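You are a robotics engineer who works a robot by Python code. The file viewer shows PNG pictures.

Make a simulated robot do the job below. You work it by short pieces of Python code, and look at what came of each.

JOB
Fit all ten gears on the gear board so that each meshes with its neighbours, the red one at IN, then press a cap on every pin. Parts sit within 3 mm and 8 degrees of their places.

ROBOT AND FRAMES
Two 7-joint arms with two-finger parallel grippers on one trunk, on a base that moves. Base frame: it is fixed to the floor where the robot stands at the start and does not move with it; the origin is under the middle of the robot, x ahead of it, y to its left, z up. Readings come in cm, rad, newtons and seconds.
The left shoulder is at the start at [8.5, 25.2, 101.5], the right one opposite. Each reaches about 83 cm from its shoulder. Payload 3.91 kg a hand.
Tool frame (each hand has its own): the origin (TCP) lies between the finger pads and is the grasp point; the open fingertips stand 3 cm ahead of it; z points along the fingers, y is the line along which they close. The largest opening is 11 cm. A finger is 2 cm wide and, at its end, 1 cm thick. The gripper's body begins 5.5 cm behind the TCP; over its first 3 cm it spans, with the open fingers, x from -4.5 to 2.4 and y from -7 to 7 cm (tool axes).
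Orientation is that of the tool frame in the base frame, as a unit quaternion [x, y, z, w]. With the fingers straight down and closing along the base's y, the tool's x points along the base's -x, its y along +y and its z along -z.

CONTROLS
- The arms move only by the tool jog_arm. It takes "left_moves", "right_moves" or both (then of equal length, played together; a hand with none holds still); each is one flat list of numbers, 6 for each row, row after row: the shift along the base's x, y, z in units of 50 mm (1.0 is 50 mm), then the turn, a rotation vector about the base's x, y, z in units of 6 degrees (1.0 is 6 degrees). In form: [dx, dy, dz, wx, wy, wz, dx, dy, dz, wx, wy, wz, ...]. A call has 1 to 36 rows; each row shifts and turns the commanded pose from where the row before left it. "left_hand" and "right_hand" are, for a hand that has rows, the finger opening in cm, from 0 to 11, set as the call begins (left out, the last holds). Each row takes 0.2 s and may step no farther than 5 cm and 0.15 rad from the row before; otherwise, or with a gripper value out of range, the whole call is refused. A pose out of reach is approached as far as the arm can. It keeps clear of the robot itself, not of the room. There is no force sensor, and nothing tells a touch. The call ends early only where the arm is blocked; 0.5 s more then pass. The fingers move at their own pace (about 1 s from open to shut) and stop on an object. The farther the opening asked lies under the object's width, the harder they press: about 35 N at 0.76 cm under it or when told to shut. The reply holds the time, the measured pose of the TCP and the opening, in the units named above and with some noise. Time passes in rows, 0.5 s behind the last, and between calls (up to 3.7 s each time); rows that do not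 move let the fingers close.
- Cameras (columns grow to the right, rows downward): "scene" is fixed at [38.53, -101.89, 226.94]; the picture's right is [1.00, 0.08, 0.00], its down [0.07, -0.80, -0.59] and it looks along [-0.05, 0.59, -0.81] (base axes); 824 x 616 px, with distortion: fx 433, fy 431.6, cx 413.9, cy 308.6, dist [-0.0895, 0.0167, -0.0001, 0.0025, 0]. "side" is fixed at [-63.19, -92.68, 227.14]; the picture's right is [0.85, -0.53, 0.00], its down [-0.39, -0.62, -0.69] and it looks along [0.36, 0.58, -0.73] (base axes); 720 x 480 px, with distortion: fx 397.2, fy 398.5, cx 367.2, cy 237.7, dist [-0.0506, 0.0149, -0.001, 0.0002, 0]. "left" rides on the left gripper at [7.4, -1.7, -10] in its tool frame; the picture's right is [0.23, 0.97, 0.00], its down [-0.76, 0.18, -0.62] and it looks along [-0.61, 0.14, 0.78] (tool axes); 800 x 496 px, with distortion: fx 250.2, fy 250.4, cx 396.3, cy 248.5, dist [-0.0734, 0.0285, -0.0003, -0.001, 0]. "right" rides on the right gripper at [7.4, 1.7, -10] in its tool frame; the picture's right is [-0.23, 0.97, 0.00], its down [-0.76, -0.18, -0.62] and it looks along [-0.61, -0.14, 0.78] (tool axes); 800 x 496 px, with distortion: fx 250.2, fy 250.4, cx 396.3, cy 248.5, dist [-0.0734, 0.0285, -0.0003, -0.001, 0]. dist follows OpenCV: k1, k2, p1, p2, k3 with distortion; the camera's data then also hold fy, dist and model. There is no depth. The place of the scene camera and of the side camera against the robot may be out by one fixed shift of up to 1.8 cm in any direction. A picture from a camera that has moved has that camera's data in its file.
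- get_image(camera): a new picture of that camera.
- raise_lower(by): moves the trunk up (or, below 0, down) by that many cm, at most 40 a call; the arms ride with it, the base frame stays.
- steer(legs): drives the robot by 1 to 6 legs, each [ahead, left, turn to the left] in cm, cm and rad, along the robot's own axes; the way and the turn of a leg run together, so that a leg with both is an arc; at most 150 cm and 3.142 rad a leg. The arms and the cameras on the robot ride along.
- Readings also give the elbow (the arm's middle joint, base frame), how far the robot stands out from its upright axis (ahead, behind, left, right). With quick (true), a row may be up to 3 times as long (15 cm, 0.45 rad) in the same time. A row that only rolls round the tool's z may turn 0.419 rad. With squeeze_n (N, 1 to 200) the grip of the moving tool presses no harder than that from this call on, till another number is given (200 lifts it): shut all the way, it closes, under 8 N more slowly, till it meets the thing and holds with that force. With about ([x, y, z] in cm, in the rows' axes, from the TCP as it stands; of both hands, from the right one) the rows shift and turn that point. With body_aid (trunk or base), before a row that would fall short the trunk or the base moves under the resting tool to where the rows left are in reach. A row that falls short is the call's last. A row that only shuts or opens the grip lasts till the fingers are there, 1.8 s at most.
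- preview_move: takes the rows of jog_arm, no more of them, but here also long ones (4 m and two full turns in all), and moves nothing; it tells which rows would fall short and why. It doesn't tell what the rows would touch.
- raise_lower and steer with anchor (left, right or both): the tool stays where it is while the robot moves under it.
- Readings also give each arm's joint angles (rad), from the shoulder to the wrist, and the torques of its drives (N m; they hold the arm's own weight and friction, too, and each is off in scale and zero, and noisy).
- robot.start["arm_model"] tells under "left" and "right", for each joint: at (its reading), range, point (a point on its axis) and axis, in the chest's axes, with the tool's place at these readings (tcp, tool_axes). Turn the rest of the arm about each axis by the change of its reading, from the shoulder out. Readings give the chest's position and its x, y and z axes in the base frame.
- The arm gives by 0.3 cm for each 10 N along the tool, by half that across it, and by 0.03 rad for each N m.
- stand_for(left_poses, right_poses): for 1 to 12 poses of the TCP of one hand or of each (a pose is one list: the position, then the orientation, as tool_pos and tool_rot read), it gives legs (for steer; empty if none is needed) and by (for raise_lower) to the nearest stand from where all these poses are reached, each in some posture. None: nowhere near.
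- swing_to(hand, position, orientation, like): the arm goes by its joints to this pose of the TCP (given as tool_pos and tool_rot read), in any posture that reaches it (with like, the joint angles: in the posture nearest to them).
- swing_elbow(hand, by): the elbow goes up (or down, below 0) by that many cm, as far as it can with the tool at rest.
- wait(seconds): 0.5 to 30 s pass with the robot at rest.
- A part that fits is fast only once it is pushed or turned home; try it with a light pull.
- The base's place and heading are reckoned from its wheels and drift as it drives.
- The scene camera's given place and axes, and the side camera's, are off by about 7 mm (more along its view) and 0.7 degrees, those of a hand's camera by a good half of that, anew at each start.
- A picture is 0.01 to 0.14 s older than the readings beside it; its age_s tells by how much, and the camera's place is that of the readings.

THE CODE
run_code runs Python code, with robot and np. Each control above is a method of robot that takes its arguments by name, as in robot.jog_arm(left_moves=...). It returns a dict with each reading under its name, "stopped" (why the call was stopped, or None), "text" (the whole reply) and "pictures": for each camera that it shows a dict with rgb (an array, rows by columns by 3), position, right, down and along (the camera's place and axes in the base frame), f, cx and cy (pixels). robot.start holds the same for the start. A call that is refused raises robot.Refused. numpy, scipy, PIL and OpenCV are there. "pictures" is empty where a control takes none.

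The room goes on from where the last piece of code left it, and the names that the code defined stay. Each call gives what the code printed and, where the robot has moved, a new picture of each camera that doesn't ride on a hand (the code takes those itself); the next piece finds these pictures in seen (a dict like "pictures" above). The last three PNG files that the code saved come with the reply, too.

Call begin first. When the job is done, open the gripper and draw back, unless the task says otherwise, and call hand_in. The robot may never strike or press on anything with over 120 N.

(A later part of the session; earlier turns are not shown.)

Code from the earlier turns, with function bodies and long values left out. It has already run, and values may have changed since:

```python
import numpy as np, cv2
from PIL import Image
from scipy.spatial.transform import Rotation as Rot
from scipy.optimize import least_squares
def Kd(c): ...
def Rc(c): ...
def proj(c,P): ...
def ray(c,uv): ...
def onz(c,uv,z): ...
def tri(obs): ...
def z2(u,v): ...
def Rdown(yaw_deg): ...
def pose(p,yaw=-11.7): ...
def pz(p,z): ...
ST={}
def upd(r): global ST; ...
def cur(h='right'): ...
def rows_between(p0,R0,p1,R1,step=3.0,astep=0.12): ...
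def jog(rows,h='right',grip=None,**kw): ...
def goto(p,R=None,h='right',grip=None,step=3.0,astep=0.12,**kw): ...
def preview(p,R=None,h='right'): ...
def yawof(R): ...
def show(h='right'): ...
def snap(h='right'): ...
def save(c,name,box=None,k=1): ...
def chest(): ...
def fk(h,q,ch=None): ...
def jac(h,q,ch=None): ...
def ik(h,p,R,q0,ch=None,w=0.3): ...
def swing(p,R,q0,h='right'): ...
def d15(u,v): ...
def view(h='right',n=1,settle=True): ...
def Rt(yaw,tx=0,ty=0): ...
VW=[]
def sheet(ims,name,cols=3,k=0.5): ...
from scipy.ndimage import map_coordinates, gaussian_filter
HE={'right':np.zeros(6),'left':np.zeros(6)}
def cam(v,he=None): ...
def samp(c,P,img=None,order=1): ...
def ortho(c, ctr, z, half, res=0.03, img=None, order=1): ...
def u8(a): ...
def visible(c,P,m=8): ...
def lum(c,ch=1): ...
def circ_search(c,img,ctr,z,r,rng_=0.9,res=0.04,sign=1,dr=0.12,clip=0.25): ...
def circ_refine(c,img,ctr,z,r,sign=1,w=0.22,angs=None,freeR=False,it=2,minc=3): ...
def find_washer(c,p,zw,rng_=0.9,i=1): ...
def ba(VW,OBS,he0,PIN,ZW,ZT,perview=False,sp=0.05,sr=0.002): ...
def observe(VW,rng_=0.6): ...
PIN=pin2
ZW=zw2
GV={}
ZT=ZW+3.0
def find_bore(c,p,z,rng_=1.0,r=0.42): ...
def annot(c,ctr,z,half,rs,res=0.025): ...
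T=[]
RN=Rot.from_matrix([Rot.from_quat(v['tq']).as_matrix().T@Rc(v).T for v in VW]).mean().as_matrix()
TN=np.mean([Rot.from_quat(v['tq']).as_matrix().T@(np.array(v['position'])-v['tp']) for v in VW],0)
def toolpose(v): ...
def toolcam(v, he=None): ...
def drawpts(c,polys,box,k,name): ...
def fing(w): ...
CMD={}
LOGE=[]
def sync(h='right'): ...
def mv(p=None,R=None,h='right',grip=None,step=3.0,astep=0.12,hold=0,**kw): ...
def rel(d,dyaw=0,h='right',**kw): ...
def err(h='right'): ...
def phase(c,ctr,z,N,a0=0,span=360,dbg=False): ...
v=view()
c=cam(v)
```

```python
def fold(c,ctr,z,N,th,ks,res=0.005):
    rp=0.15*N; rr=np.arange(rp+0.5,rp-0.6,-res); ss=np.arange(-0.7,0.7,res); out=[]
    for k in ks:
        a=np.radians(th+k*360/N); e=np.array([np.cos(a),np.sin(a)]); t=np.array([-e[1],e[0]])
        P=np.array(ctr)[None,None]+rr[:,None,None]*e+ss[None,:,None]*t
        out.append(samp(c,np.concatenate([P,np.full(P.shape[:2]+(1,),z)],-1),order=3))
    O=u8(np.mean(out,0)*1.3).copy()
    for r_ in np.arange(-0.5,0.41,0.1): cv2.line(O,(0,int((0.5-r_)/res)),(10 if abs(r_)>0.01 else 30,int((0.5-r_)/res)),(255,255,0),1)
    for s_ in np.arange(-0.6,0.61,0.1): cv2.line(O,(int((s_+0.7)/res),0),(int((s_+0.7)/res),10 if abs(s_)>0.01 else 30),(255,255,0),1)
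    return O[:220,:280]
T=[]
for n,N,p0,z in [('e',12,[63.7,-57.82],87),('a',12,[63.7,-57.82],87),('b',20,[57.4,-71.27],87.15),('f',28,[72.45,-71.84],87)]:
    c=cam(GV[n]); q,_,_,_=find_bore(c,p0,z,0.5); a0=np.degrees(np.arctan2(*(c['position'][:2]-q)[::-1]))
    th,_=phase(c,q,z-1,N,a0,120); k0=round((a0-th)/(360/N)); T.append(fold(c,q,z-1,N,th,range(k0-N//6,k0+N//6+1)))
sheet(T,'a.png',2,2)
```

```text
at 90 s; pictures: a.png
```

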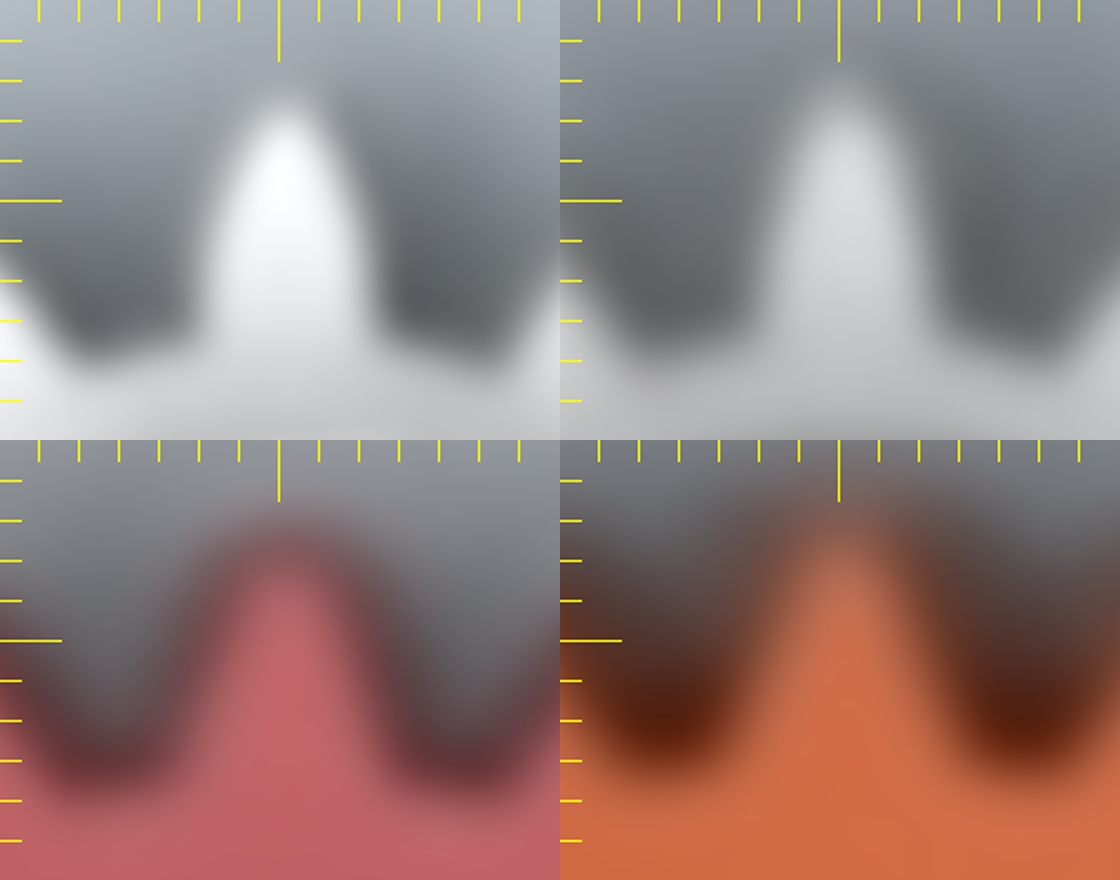

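```python
def fz(h='right',tau=None,q=None):
    q=ST[h+'_joint angles'] if q is None else q
    return np.linalg.pinv((jac(h,q)*np.r_[[0.01]*3,[1]*3][:,None]).T)
def inhand(v,z=-2.0,rng_=0.6):
    return find_bore(toolcam(v),[0,0],z,rng_)
ob=[(c,proj(c,np.r_[find_bore(c,[57.4,-71.27],87,0.6)[0],87])[0])]
for z in [92,90.2]:
    mv([57.45,-71.27,z],step=1.5); v=view(); c=cam(v); q=find_bore(c,[57.4,-71.27],87,0.6)[0]; ob.append((c,proj(c,np.r_[q,87])[0])); print(z,err(),q,inhand(v,87.15-v['tp'][2]))
print(tri(ob))
save(v,'a.png',(250,120,550,320),4)
t0=v['tau']
for z in [89.8,89.6,89.45,89.3,89.15,89.0,88.85]:
    mv([57.45,-71.27,z]); v=view(); print(z,err(),(v['tau']-t0).round(2),inhand(v)[0].round(3))
    if err()[2]>0.28: break
save(v,'b.png',(250,120,550,320),4)
```

```text
92 [-0.1   -0.08   0.01   0.232 -0.109  0.093] [ 57.55792741 -71.28597873] (array([0.08308167, 0.12319825]), np.float64(0.43060816820495473), np.float64(0.9027777777777778), np.float32(0.9424819))
90.2 [-0.11  -0.15   0.03   0.232 -0.109  0.093] [ 57.59066844 -71.30226795] (array([0.06550447, 0.17563007]), np.float64(0.46057106069958115), np.float64(0.8194444444444444), np.float32(0.8642344))
(array([ 58.13051067, -71.10390993,  85.91731294]), [array([-8.7,  9.3]), array([ 4. , -0.8]), array([ 4.4, -2.3])])
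89.8 [ 0.04  -0.18   0.26   0.232 -0.109  0.093] [ 0.05  0.25 -0.05  0.01  0.    0.    0.01] [-0.483  0.3  ]
89.6 [ 0.06   0.     0.2    0.232 -0.109  0.093] [-0.37 -0.45 -0.02  0.04  0.02  0.    0.  ] [-0.33   0.291]
89.45 [ 0.12  -0.15   0.07   0.232 -0.109  0.093] [-0.23  0.   -0.01  0.03  0.01 -0.01 -0.01] [-0.25   0.245]
89.3 [ 0.    -0.13   0.09   0.232 -0.109  0.093] [-0.2  -0.47 -0.06  0.03  0.01  0.    0.  ] [-0.138  0.235]
89.15 [ 0.06  -0.12   0.15   0.232 -0.109  0.093] [-0.19 -0.15 -0.05  0.03  0.01 -0.01  0.  ] [-0.113  0.176]
89.0 [-0.01  -0.15   0.16   0.232 -0.109  0.093] [-0.09 -0.34 -0.05  0.04  0.    0.    0.  ] [0.044 0.14 ]
88.85 [-0.12  -0.17   0.23   0.232 -0.109  0.093] [-0.19 -0.1  -0.11  0.    0.01  0.01  0.  ] [0.162 0.156]
at 100 s; pictures: scene, side, a.png, b.png
```

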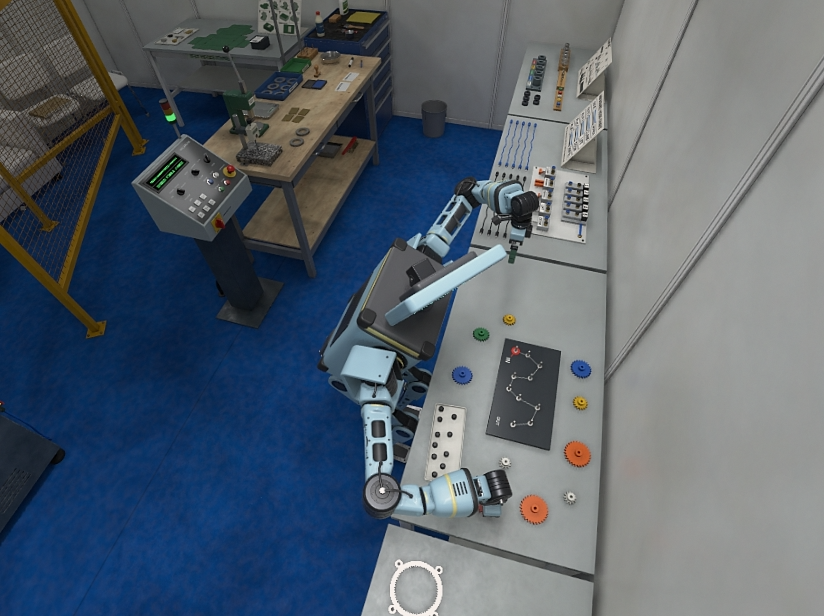

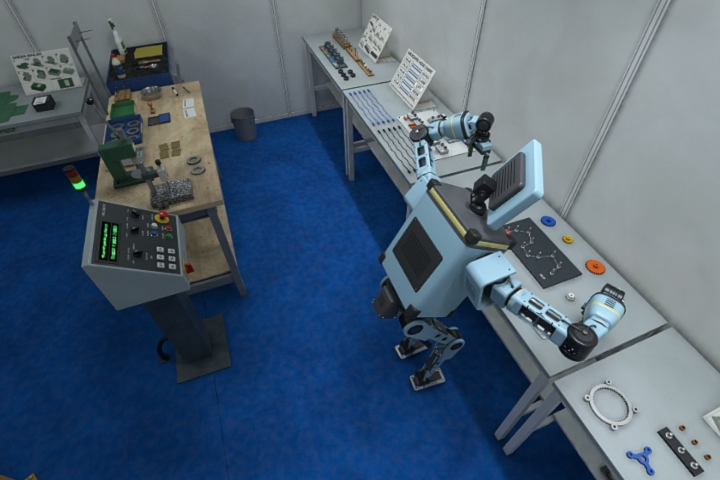

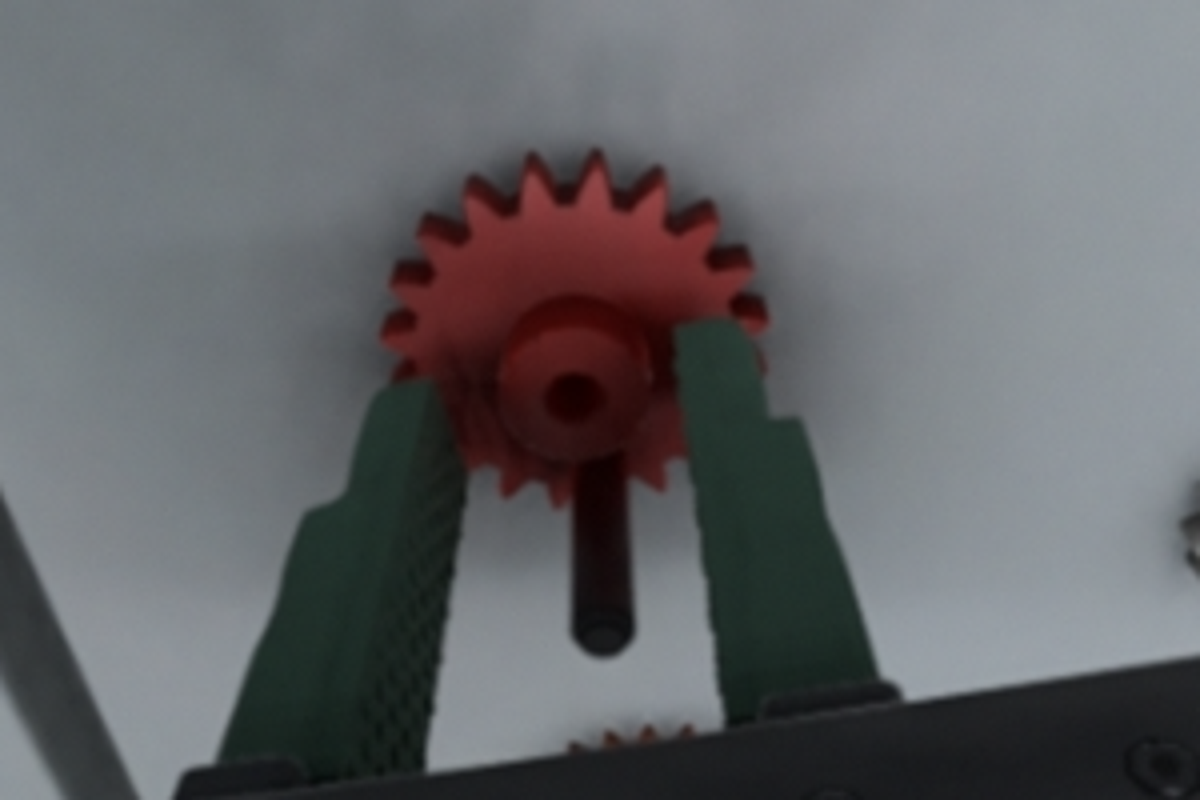

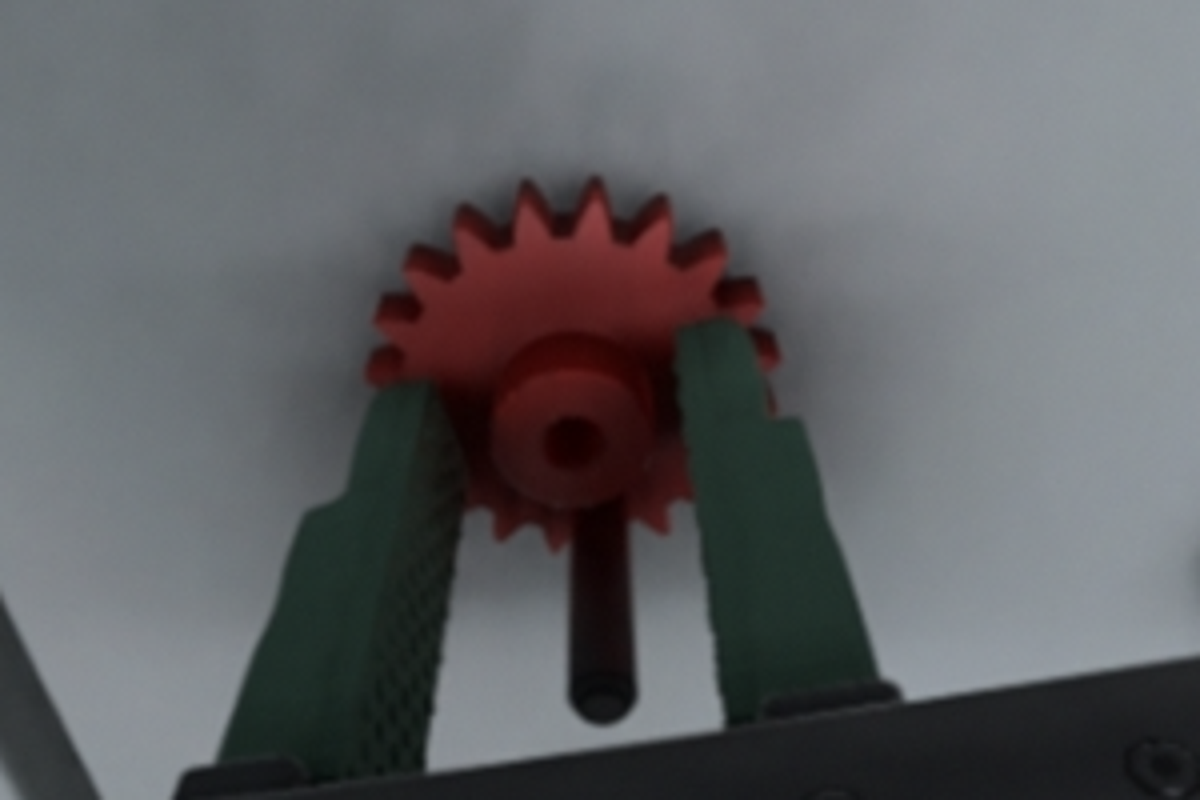

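```python
last=0.162
for z in [88.7,88.55,88.4]:
    mv([57.45,-71.27,z]); v=view(n=3); x=inhand(v)[0]; print(z,err(),(v['tau']-t0).round(2),x.round(3))
    if x[0]-last<0.03 and err()[2]>0.3: break
    last=x[0]
save(v,'b.png',(250,120,550,320),4)
print(np.array(LOGE).round(2))
```

```text
88.7 [-0.12  -0.16   0.37   0.006 -0.229  0.208] [-1.25 -0.42 -1.48  0.11  0.04  0.12  0.  ] [0.164 0.16 ]
[[-0.06 -0.06  0.04  0.24 -0.34  0.09]
 [-0.06 -0.09  0.16  0.24 -0.22 -0.14]
 [-0.11 -0.08 -0.02  0.23  0.01  0.09]
 [-0.1  -0.14 -0.01  0.34  0.01  0.09]
 [ 0.08 -0.17  0.24  0.23 -0.11  0.09]
 [ 0.06 -0.01  0.21  0.23 -0.11  0.09]
 [ 0.13 -0.15  0.07  0.23 -0.11  0.09]
 [ 0.   -0.13  0.09  0.23 -0.11  0.09]
 [ 0.06 -0.12  0.16  0.23 -0.11  0.09]
 [-0.01 -0.15  0.16  0.23 -0.11  0.09]
 [-0.12 -0.17  0.23  0.23 -0.11  0.09]
 [-0.12 -0.16  0.38  0.12 -0.11  0.09]]
at 101 s; pictures: scene, side, b.png
```

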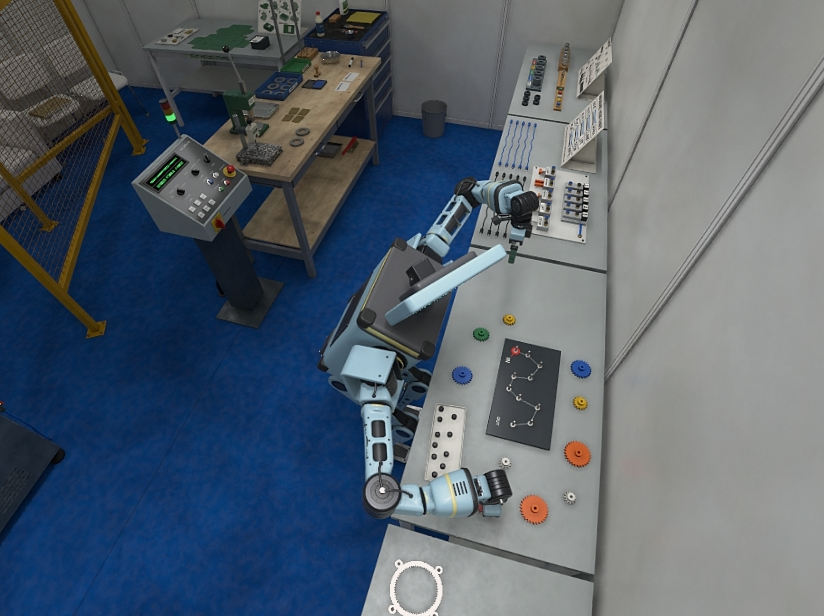

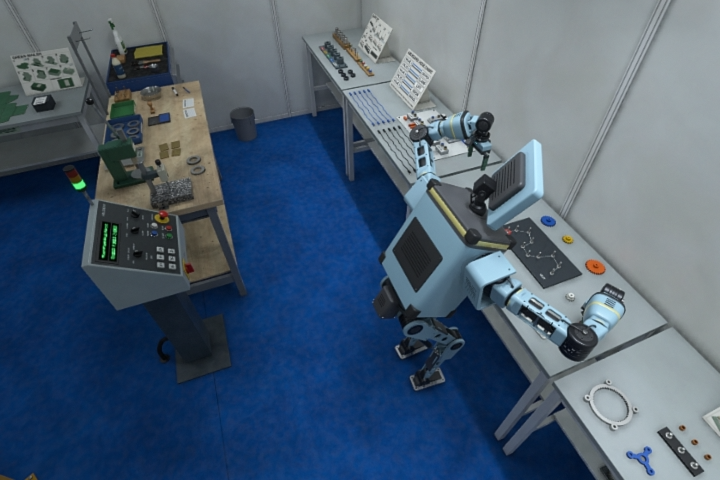

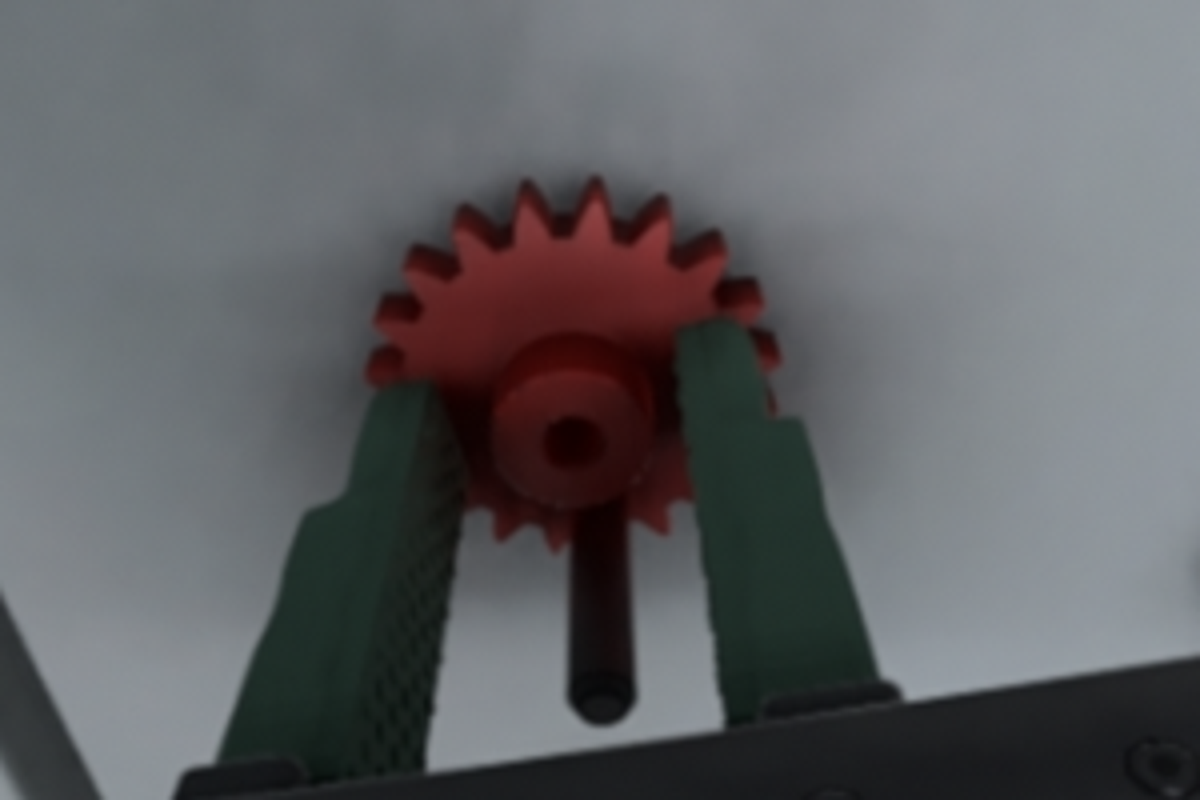

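```python
def rebias(k0,k1=None,h='right'):
    m=np.mean(LOGE[k0:k1],0); p0,R0=CMD[h]; CMD[h]=(p0+m[:3],Rot.from_rotvec(np.radians(m[3:]))*R0); print('rebias',m.round(3))
rebias(0,10)
print(CMD['right'][0])
rel([0,0,0.3]); 
p=CMD['right'][0]; mv(p+[0.13,0.1,0],Rdown(3)); v=view(); print(inhand(v,-2.15)[0])
rel([0,0,-0.15]); v=view(); print(inhand(v)[0],err(),cur()[0])
mv(grip=0,hold=4); v=view(n=3); print(inhand(v),v['w'],err())
rel([0,0,3],step=1); v=view(n=3); print(inhand(v),v['w'],err())
print(phase(toolcam(v),inhand(v)[0],-3,20,165,120))
save(v,'a.png',(250,120,550,320),4)
```

```text
rebias [-0.001 -0.11   0.11   0.244 -0.12   0.07 ]
[ 57.449 -71.38   88.81 ]
[0.03094194 0.06305592]
[-0.02610678  0.06360244] [-0.029  0.04   0.03  -0.35   0.22  -0.021] [ 57.55 -71.24  88.99]
(array([-0.09349414,  0.05151035]), np.float64(0.36085751464793286), np.float64(0.75), np.float32(0.6615528)) 2.28 [-0.029  0.05   0.05  -0.235  0.223 -0.021]
(array([0.02223335, 0.04841113]), np.float64(0.46571468885178435), np.float64(0.8472222222222222), np.float32(0.84785485)) 2.28 [ 0.021 -0.02  -0.01  -0.35   0.22  -0.021]
(np.float64(-2.0829805923069746), np.float64(0.7352270205997528))
at 107 s; pictures: scene, side, a.png
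```

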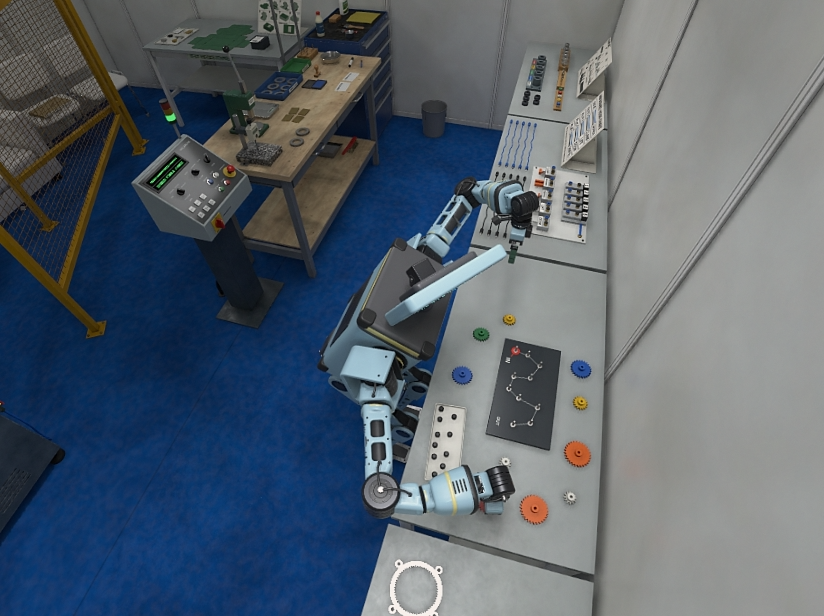

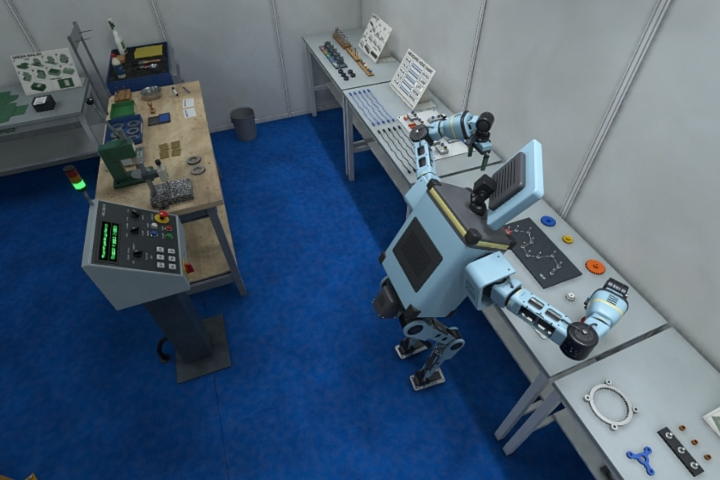

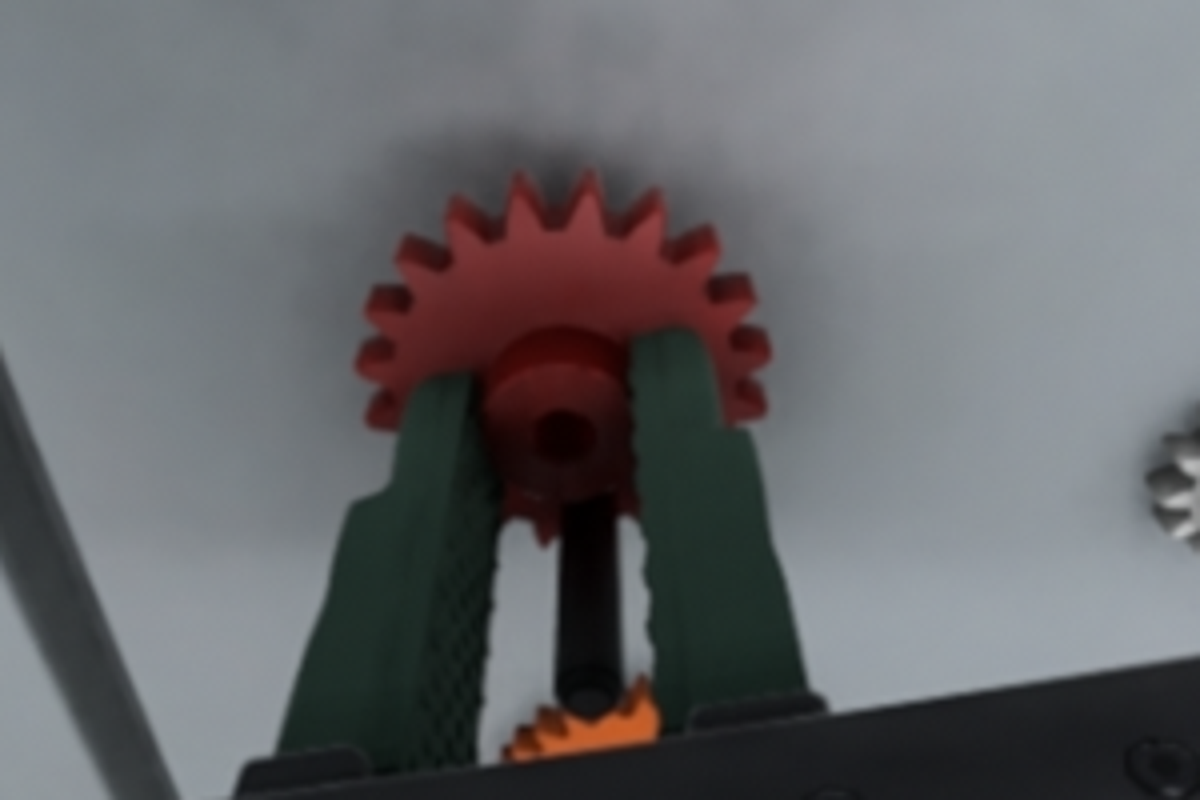

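```python
def outline(N):
    rp=0.15*N; P=[];Nn=[];K=[]
    rs=np.array([-0.37,-0.2,0,0.14,0.27]); ws=np.array([0.245,0.225,0.175,0.12,0.05]) if N>12 else np.array([0.21,0.21,0.175,0.125,0.05])
    for k in range(N):
        a=2*np.pi*k/N; e=np.array([np.cos(a),np.sin(a)]); t=np.array([-e[1],e[0]])
        for r_ in (-0.2,-0.1,0.0,0.1):
            w=np.interp(r_,rs,ws); sl=(np.interp(r_+.02,rs,ws)-np.interp(r_-.02,rs,ws))/.04
            for s_ in (1,-1):
                n=s_*t-sl*e; P.append((rp+r_)*e+s_*w*t); Nn.append(n/np.linalg.norm(n)); K.append(0)
        for da in (-0.05,0.05):
            b=a+np.pi/N+da/rp; e=np.array([np.cos(b),np.sin(b)]); P.append((rp-0.36)*e); Nn.append(e); K.append(1)
    return np.array(P),np.array(Nn),np.array(K)
def rot2(deg): a=np.radians(deg); return np.array([[np.cos(a),-np.sin(a)],[np.sin(a),np.cos(a)]])
def fitgear(c,ctr,z,N,th,a0,span,freez=False,it=4,mask=None,dbg=None,prior=None):
    P,Nn,K=outline(N); x=np.array([ctr[0],ctr[1],z,th,0.]); t=np.linspace(-0.17,0.17,35)
    limg=np.log(c['rgb'].astype(np.float32)+25)
    for _ in range(it):
        Rm=rot2(x[3]); Q=P@Rm.T; n=Nn@Rm.T
        ang=np.degrees(np.arctan2(Q[:,1],Q[:,0])); sel=np.abs((ang-a0+180)%360-180)<span/2
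        if mask is not None: sel&=mask(np.c_[Q+x[:2],np.full(len(Q),x[2])])
        S=Q[sel,None]+x[:2]+n[sel,None]*t[None,:,None]
        pr=samp(c,np.concatenate([S,np.full(S.shape[:2]+(1,),x[2])],-1),c['rgb'],order=3)
        din=np.linalg.norm(pr-pr[:,:5].mean(1,keepdims=True),axis=2)
        g=np.clip(np.gradient(gaussian_filter(din,(0,1.5),mode='nearest'),axis=1),0,None); gmx=g.max(1)
        wt=np.clip(g-0.5*gmx[:,None],0,None); te=(wt*t).sum(1)/np.maximum(wt.sum(1),1e-9)
        ok=(din.max(1)>8)&(np.abs(te)<0.14)
        E=np.c_[Q[sel]+x[:2]+n[sel]*te[:,None],np.full(sel.sum(),x[2])][ok]; Ps,Ns,Ks=P[sel][ok],Nn[sel][ok],K[sel][ok]; o_=c['position']
        def f(y):
            zz=y[2] if freez else z; E2=o_+(E-o_)*((zz-o_[2])/(E[:,2]-o_[2]))[:,None]
            Rm=rot2(y[3]); r_=((E2[:,:2]-y[:2]-Ps@Rm.T)*(Ns@Rm.T)).sum(1)-y[4]*(Ks==0)
            r_=np.r_[r_,(y[2]-z)*0.01]
            if prior is not None: r_=np.r_[r_,np.repeat((y[:2]-ctr[:2])*prior,20)]
            return r_
        o=least_squares(f,x,loss='cauchy',f_scale=0.025); x=o.x
        if not freez: x[2]=z
    if dbg:
        uv=proj(c,E); m=proj(c,np.r_[x[:2],x[2]])[0]; b=np.array([m[0]-100,m[1]-90]).astype(int).clip(0); k=6
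        im=cv2.resize(u8(255*(c['rgb'][b[1]:b[1]+170,b[0]:b[0]+200]/255.)**0.7),None,fx=k,fy=k,interpolation=cv2.INTER_CUBIC)
        for p_ in (proj(c,np.c_[P@rot2(x[3]).T+x[:2],np.full(len(P),x[2])])-b+.5)*k-.5: cv2.circle(im,(int(p_[0]),int(p_[1])),1,(255,255,0),-1)
        for zz,r_ in [(1,0.43),(1,1.2),(0,1.2)]:
            A=np.linspace(0,2*np.pi,30)
            for p_ in (proj(c,np.c_[x[0]+r_*np.cos(A),x[1]+r_*np.sin(A),np.full(30,x[2]+zz)])-b+.5)*k-.5: cv2.circle(im,(int(p_[0]),int(p_[1])),1,(0,255,255),-1)
        Image.fromarray(im).save(dbg)
    return x,np.median(np.abs(o.fun)),ok.sum()
def heldmask(P):
    # not hidden behind the fingers (frame F)
    o=toolcam(VW[0])['position']; ok=np.ones(len(P),bool)
    for s_ in np.linspace(0.0,0.6,25):
        Q=P+(o-P)*s_; ok&=~((np.abs(Q[:,0])<1.2)&(np.abs(Q[:,1])<np.where(Q[:,2]<-0.5,2.5,3.2))&((np.abs(Q[:,1])>1.0)|(Q[:,2]<-1.9)))
    return ok
tc=toolcam(v)
print(fitgear(tc,[0,0.05],-3,20,-2,180,200,mask=heldmask,dbg='a.png'))
print(fitgear(tc,[0,0.05],-3,20,-2,180,200,True,mask=heldmask))
for n in 'abcde':
    c=cam(GV[n]); q,_,_,_=find_bore(c,[57.4,-71.27],87,0.5); a0=np.degrees(np.arctan2(*(c['position'][:2]-q)[::-1]))
    print(n,q.round(3),fitgear(c,q,86,20,1.3,a0,240)[0].round(3),fitgear(c,q,86,20,1.3,a0,240,True))
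```

```text
(array([-0.11316962,  0.06017434, -3.        , -2.34645069, -0.02382108]), np.float64(0.010035810815607407), np.int64(97))
(array([-0.10872265,  0.05894438, -3.00908616, -2.34404381, -0.02350739]), np.float64(0.010290774089173489), np.int64(97))
a [ 57.396 -71.305] [ 57.414 -71.153  86.      1.466  -0.008] (array([ 57.42367072, -71.08060256,  86.08464196,   1.45996464,  -0.01108331]), np.float64(0.010967041367253265), np.int64(133))
b [ 57.411 -71.242] [ 57.407 -71.207  86.      1.545  -0.027] (array([ 57.40542605, -71.20321267,  86.01738222,   1.54399996,  -0.02765256]), np.float64(0.009449683248163813), np.int64(134))
c [ 57.557 -71.256] [ 57.483 -71.218  86.      1.387  -0.022] (array([ 57.46120134, -71.20655532,  86.05873405,   1.37515133,  -0.02422286]), np.float64(0.013717992194291734), np.int64(134))
d [ 57.324 -71.291] [ 57.307 -71.242  86.      1.39   -0.021] (array([ 57.30012753, -71.2322298 ,  86.04490055,   1.38929684,  -0.02349366]), np.float64(0.010893930805300815), np.int64(134))
e [ 57.325 -71.303] [ 57.365 -71.177  86.      1.324  -0.016] (array([ 57.39312981, -71.10202599,  86.1393116 ,   1.33106476,  -0.02087553]), np.float64(0.01295821541511664), np.int64(130))
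at 107 s; pictures: a.png
```

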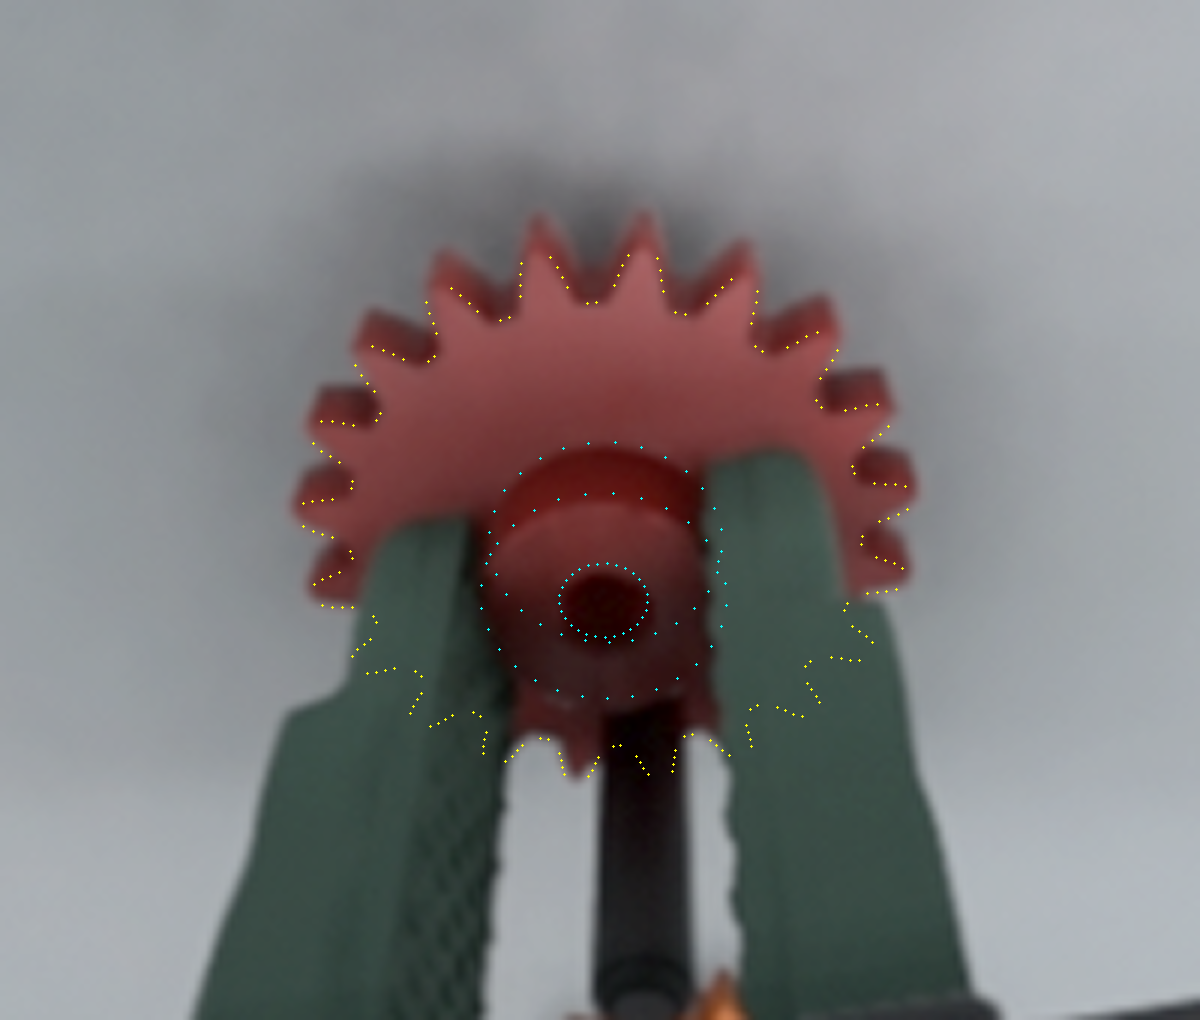

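```python
FM=np.diag([-1.,1,-1])
SEQ=[20,12,28,16,24,12,20,28,16,24]
PLACED={}   # pin -> last tooth angle
HH=1.17; ZF=ZW+1.0
def Fpose(v):
    p,R=toolpose(v); return p,R@FM
def hidden(v,P,held=None,marg=0.3):
    # P in base frame; test against fingers, gripper body and the held gear
    p,R=Fpose(v); Q=(np.atleast_2d(P)-p)@R; o=toolcam(v)['position']; w=v['w']/2; hid=np.zeros(len(Q),bool)
    for z in np.arange(-4,7,0.25):
        s_=(z-Q[:,2])/(o[2]-Q[:,2]); X=Q+(o-Q)*s_[:,None]; on=s_>0
        if z>=-3.1: hid|=on&(np.abs(X[:,0])<1+marg)&(np.abs(X[:,1])>w-marg)&(np.abs(X[:,1])<w+(1.1 if z<-0.5 else 2.0)+marg)
        if z>=5: hid|=on&(X[:,0]>-2.6)&(np.abs(X[:,1])<8)
        if held and z<=-2.9: hid|=on&(np.hypot(X[:,0],X[:,1])<held+marg)
        if held and z<=-1.7: hid|=on&(np.hypot(X[:,0],X[:,1])<1.2+marg)
    return hid
def inimg(c,P,m=6):
    P=np.atleast_2d(P); uv=proj(c,P); X=(P-c['position'])@Rc(c).T
    return (X[:,2]>1)&(uv[:,0]>m)&(uv[:,0]<800-m)&(uv[:,1]>m)&(uv[:,1]<496-m)&(np.hypot(X[:,0],X[:,1])/X[:,2]<2.0)
def behind_placed(c,P,skip=None,marg=0.1):
    P=np.atleast_2d(P); o=c['position']; hid=np.zeros(len(P),bool)
    for j in range(10):
        for z in np.arange(ZW,ZW+4.6,0.25):
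            if j in PLACED: r_=(0.15*SEQ[j]+0.3) if z<ZF+0.01 else (1.2 if z<ZF+HH+.1 else (0.8 if j in CAPPED else (0.4 if z<ZT else 0)))
            else: r_=0.4 if (z<ZT and j!=skip) else 0
            if r_==0: continue
            s_=(z-P[:,2])/(o[2]-P[:,2]); X=P+(o-P)*s_[:,None]
            hid|=(s_>0.004)&(np.linalg.norm(X[:,:2]-PIN[j],axis=1)<r_+marg)
    return hid
CAPPED=set()
def moved(c,p,d):
    Rd=Rot.from_rotvec(d[3:]).as_matrix(); c2=dict(c); c2['position']=p+d[:3]+Rd@(c['position']-p)
    for k in ['right','down','along']: c2[k]=Rd@c[k]
    return c2
CIRC=np.stack([np.cos(np.linspace(0,2*np.pi,16,endpoint=False)),np.sin(np.linspace(0,2*np.pi,16,endpoint=False))],1)
def gear_on_pin(v,c,j,held=None,freez=False,dbg=None):
    N=SEQ[j]; q=PIN[j]; a0=np.degrees(np.arctan2(*(c['position'][:2]-q)[::-1]))
    def mask(P):
        ok=inimg(c,P)&~hidden(v,P,held,0.25)&~behind_placed(c,P+[0,0,0.02],marg=0.15)
        for k in (j-1,j+1):
            if k in PLACED: ok&=np.linalg.norm(P[:,:2]-PIN[k],axis=1)>0.15*SEQ[k]+0.4
        return ok
    A=np.arange(0,360,360/N/24); d=np.stack([np.cos(np.radians(A)),np.sin(np.radians(A))],1); rp=0.15*N
    ok=mask(np.c_[q+rp*d,np.full(len(A),ZF)])
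    steep=np.linalg.norm(c['position'][:2]-q)/(c['position'][2]-ZF)
    span=360 if steep<0.35 else 220
    ok&=np.abs((A-a0+180)%360-180)<span/2
    if ok.sum()<24*2.5: return None
    X=np.mean([samp(c,np.c_[q+(rp+t)*d,np.full(len(A),ZF)]) for t in (-0.15,-0.08,0)],0); S=X.max(1)
    S=S-gaussian_filter(S,16,mode='wrap'); sdv=np.sqrt(gaussian_filter(S**2,16,mode='wrap')); S=S/(sdv+0.3*sdv[ok].mean())
    F=(S*np.exp(1j*N*np.radians(A)))[ok].mean(); th=np.degrees(np.angle(F))/N
    x,res,n=fitgear(c,q,ZF,N,th,a0,span,freez,mask=mask,prior=0.05,dbg=dbg)
    return x,res,n,abs(F),ok.mean()*360
def locate(v,held=None,rng_=0.5,sp=0.15,sr=0.15,verbose=True,d0=None,usegears=True):
    c0=cam(v); p,R=Fpose(v); d=np.zeros(6) if d0 is None else d0
    def solve(ob,d):
        P=np.array([o[1] for o in ob]); U=np.array([o[2] for o in ob]); W=np.array([o[3] for o in ob])
        f=lambda d: np.r_[((proj(moved(c0,p,d),P)-U)/W[:,None]).ravel(),d[:3]/sp,np.degrees(d[3:])/sr]
        o=least_squares(f,d,loss='soft_l1',f_scale=2,x_scale=[.1]*3+[.002]*3); return o
    c=moved(c0,p,d); ob=[]
    for i in range(10):
        if i in PLACED: continue
        P=np.r_[PIN[i],ZW]; ring=np.c_[PIN[i]+1.0*CIRC,np.full(16,ZW)]
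        if np.linalg.norm(P-c['position'])>30 or not inimg(c,ring).all(): continue
        if (hidden(v,ring,held,0.15)|behind_placed(c,ring,i)).sum()>2: continue
        q,rr,res,fr,s_=find_washer(c,PIN[i],ZW,rng_)
        if fr>0.6 and 0.83<rr<0.97: ob.append((('w',i),P,proj(c,np.r_[q,ZW])[0],0.12))
    if ob: o=solve(ob,d); d=o.x; c=moved(c0,p,d)
    if usegears:
        for rep in range(1 if len(ob)>=2 else 2):
            og=[]
            for j in PLACED:
                if np.linalg.norm(np.r_[PIN[j],ZF]-c['position'])>26: continue
                g=gear_on_pin(v,c,j,held)
                if g and g[4]>110 and g[1]<0.025 and g[2]>35: og.append((('g',j),np.r_[PIN[j],ZF],proj(c,g[0][:3])[0],0.5))
            if og: o=solve(ob+og,d); d=o.x; c=moved(c0,p,d)
        ob=ob+og
    if not ob:
        print('no landmarks'); return c0,p,R,np.zeros(6),0
    if verbose:
        rs=proj(c,np.array([o_[1] for o_ in ob]))-np.array([o_[2] for o_ in ob])
        print(' loc',' '.join('%s%d:%.2f'%(*o_[0],np.linalg.norm(r_)) for o_,r_ in zip(ob,rs)),'| d',d[:3].round(3),np.degrees(d[3:]).round(2))
    return c,p+d[:3],Rot.from_rotvec(d[3:]).as_matrix()@R,d,len(ob)
def heldfit(v,N,x0=None,dbg=None,freez=False):
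    tc=toolcam(v)
    if x0 is None:
        best=max([(phase(tc,[dx,0.06],-3,N,180,130)[::-1],dx) for dx in (-0.3,-0.2,-0.1,0,0.1,0.2)]); x0=[best[1],0.06,-3,best[0][1]]
    return fitgear(tc,x0[:2],-3,N,x0[3],180,200,freez,mask=heldmask,dbg=dbg)
mv(CMD['right'][0]+[0,0,5])
print(preview([PIN[0][0],PIN[0][1],97],Rdown(100)))
mv([PIN[0][0],PIN[0][1],97],Rdown(100)); show()
v=view(n=2); c,p,R,d,n=locate(v,3.3); H=heldfit(v,20); print(H)
print('gear bottom - pin',p+R@np.r_[H[0][:2],-4]-np.r_[PIN[0],ZT])
save(v,'a.png',k=1.5)
```

```text
every row is in reach
right [ 68.56 -15.02  97.02] yaw 99.98 tilt [ 0.1  -0.24] w 2.28 q [2.208, -0.161, -1.611, 1.269, 1.719, -1.555, -0.517]
 loc w1:0.02 w2:0.02 | d [ 0.081 -0.025  0.186] [-0.01 -0.03 -0.02]
(array([-0.48794849,  0.18955908, -3.        , -2.08022987,  0.00148568]), np.float64(0.031217784690806234), np.int64(99))
gear bottom - pin [ 0.00801696 -0.60305246  3.43196702]
at 113 s; pictures: scene, side, a.png
```

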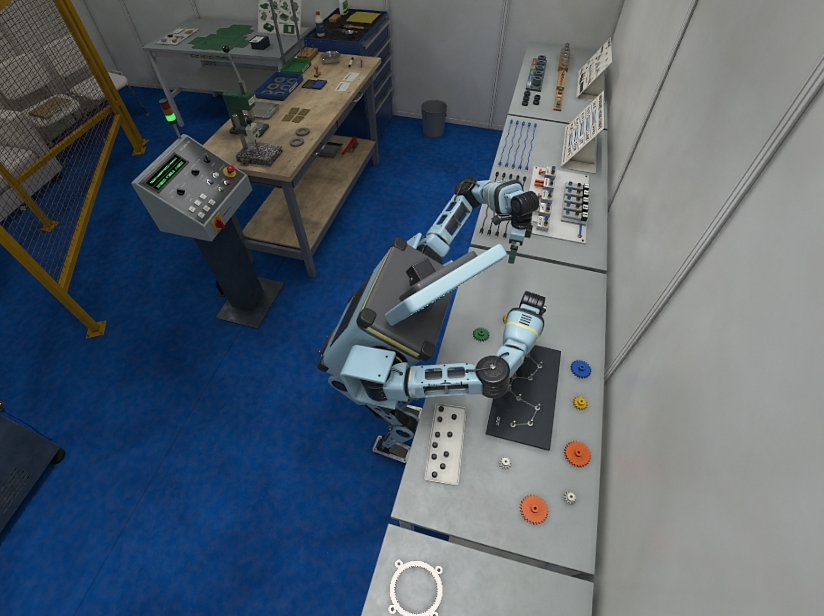

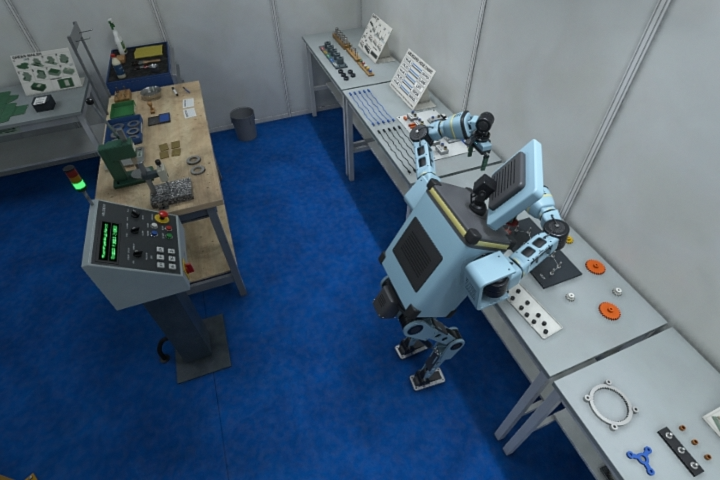

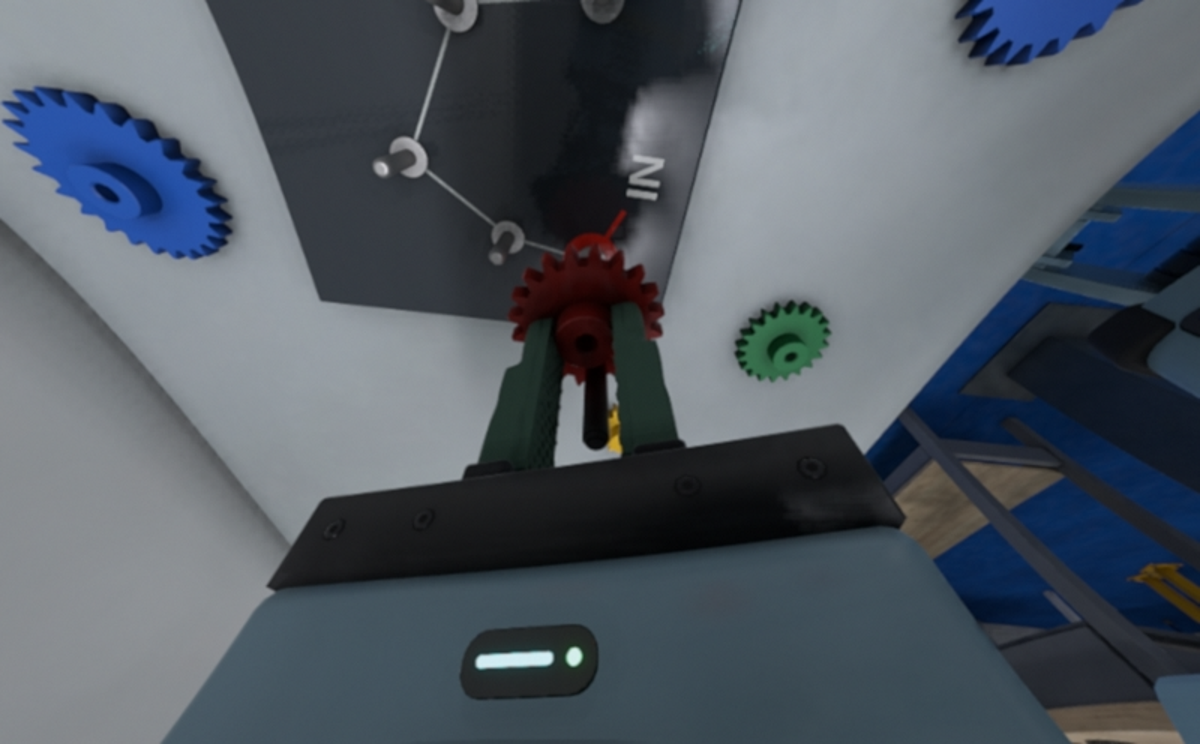

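```python
H0=np.array([-0.113,0.06,-3,-2.35,0])
H=heldfit(v,20,H0,dbg='a.png'); print(H, inhand(v,-3+HH))
print('gear bottom - pin',p+R@np.r_[H0[:2],-4]-np.r_[PIN[0],ZT])
```

```text
(array([-0.12048482,  0.05650544, -3.        , -2.36578824, -0.02595813]), np.float64(0.01754477796161181), np.int64(93)) (array([-0.10264348,  0.07288067]), np.float64(0.42811454207562166), np.float64(0.8888888888888888), np.float32(1.0))
gear bottom - pin [ 0.07139968 -0.2114485   3.4310197 ]
at 113 s; pictures: a.png
```

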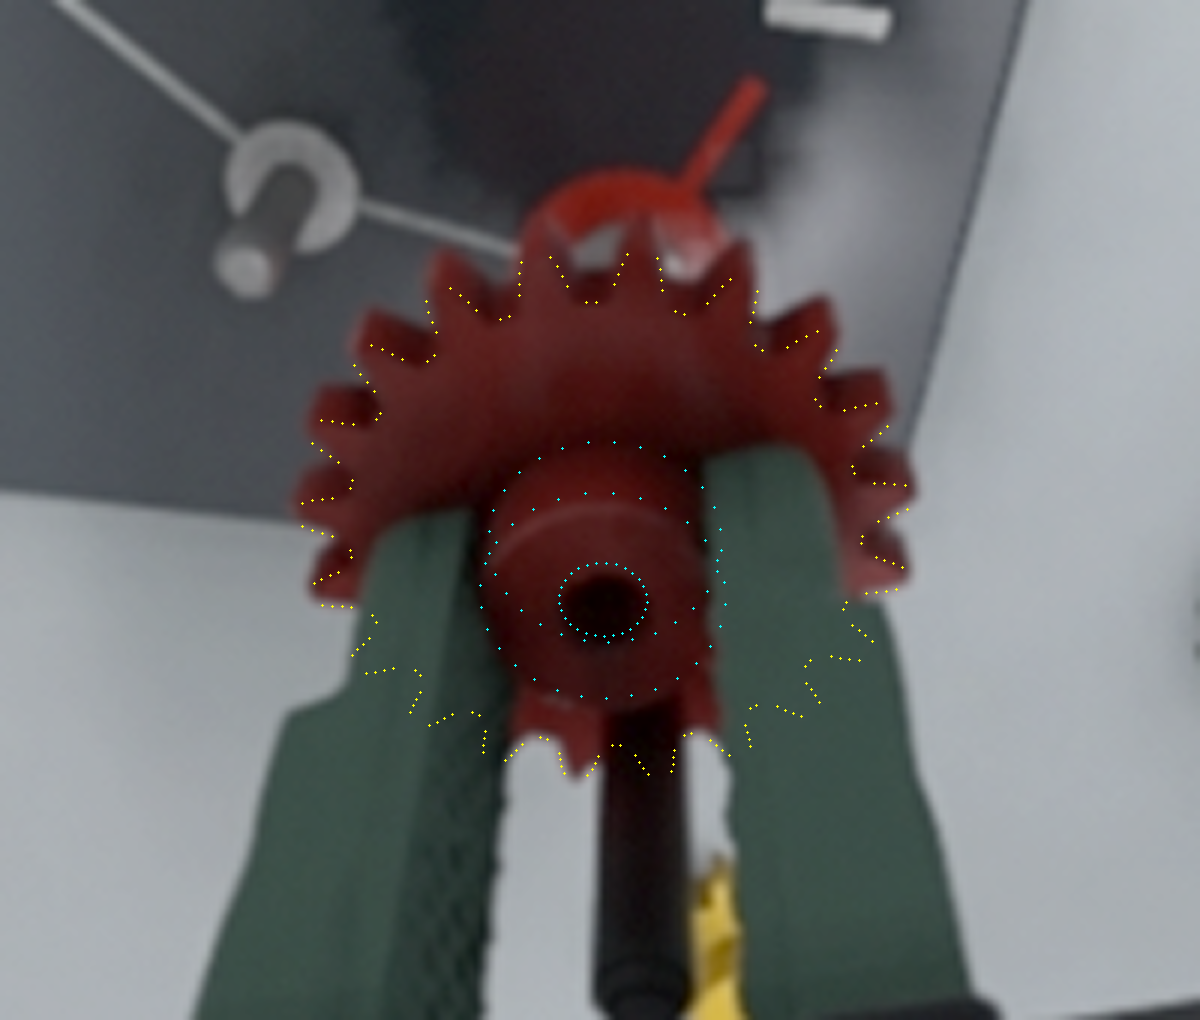

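```python
HH=1.2
def force(v,ref):
    J=jac('right',v['q'])[:3]*0.01; w=1/np.array([0.25,0.25,0.1,0.06,0.03,0.03,0.03])
    return -np.linalg.lstsq(J.T*w[:,None],(v['tau']-ref['tau'])*w,rcond=None)[0]   # force on the tool
def measure(i,H,held,n=2,verbose=True,zb=-4):
    v=view(n=n); c,p,R,d,k=locate(v,held,verbose=verbose)
    e=p+R@np.r_[H[:2],zb]-np.r_[PIN[i],ZT]
    return v,c,p,R,e,k
def servo(i,H,held,hz=0.35,tol=0.025,zb=-4,nmax=5):
    for it in range(nmax):
        v,c,p,R,e,k=measure(i,H,held,zb=zb); tilt=np.degrees(R[:2,2])
        print(' e',e.round(3),'tilt',tilt.round(2))
        if np.linalg.norm(e[:2])<tol and abs(e[2]-hz)<0.12: break
        if it<nmax-1: rel([-e[0],-e[1],hz-e[2]],step=1.5)
    return v,c,p,R,e
rel([-0.07,0.21,-2.6],step=1.5)
v,c,p,R,e=servo(0,H0,3.3); ref=v
for dz in [0.35,0.25,0.25,0.3]:
    rel([0,0,-dz]); v,c,p,R,e,k=measure(0,H0,3.3); F=force(v,ref); print(e.round(3),F.round(1),heldfit(v,20,H0)[0].round(3))
    if F[2]>4: break
save(v,'a.png',(200,60,560,320),3.3)
```

```text
loc w1:0.02 w2:0.02 | d [ 0.091 -0.086 -0.014] [-0.02 -0.02  0.03]
 e [-0.09  -0.015  0.771] tilt [-0.13  0.24]
 loc w1:0.04 w2:0.03 | d [-0.035 -0.202  0.076] [-0.05 -0.03  0.04]
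 e [ 0.012 -0.01   0.358] tilt [-0.1   0.14]
 loc w1:0.00 w2:0.01 | d [ 0.13  -0.009  0.088] [-0.01 -0.03  0.02]
[ 0.006 -0.01   0.042] [ 0.1 -0.1 -0.1] [-0.118  0.059 -3.    -2.327 -0.028]
 loc w1:0.03 w2:0.03 | d [-0.004 -0.014  0.099] [-0.03 -0.03  0.05]
[ 0.006 -0.012 -0.212] [-2.  -0.7  1.7] [-0.119  0.055 -3.    -2.363 -0.026]
 loc w1:0.01 w2:0.01 | d [-0.052 -0.029  0.036] [ 0.    0.01 -0.03]
[ 0.013 -0.011 -0.516] [-0.   0.  -0.1] [-0.116  0.046 -3.    -2.363 -0.02 ]
 loc w1:0.00 w2:0.00 | d [-0.014 -0.013  0.019] [-0.01 -0.    0.  ]
[ 0.012 -0.015 -0.84 ] [ 0.  -0.1 -0.2] [-0.107  0.042 -3.    -2.494 -0.008]
at 119 s; pictures: scene, side, a.png
```

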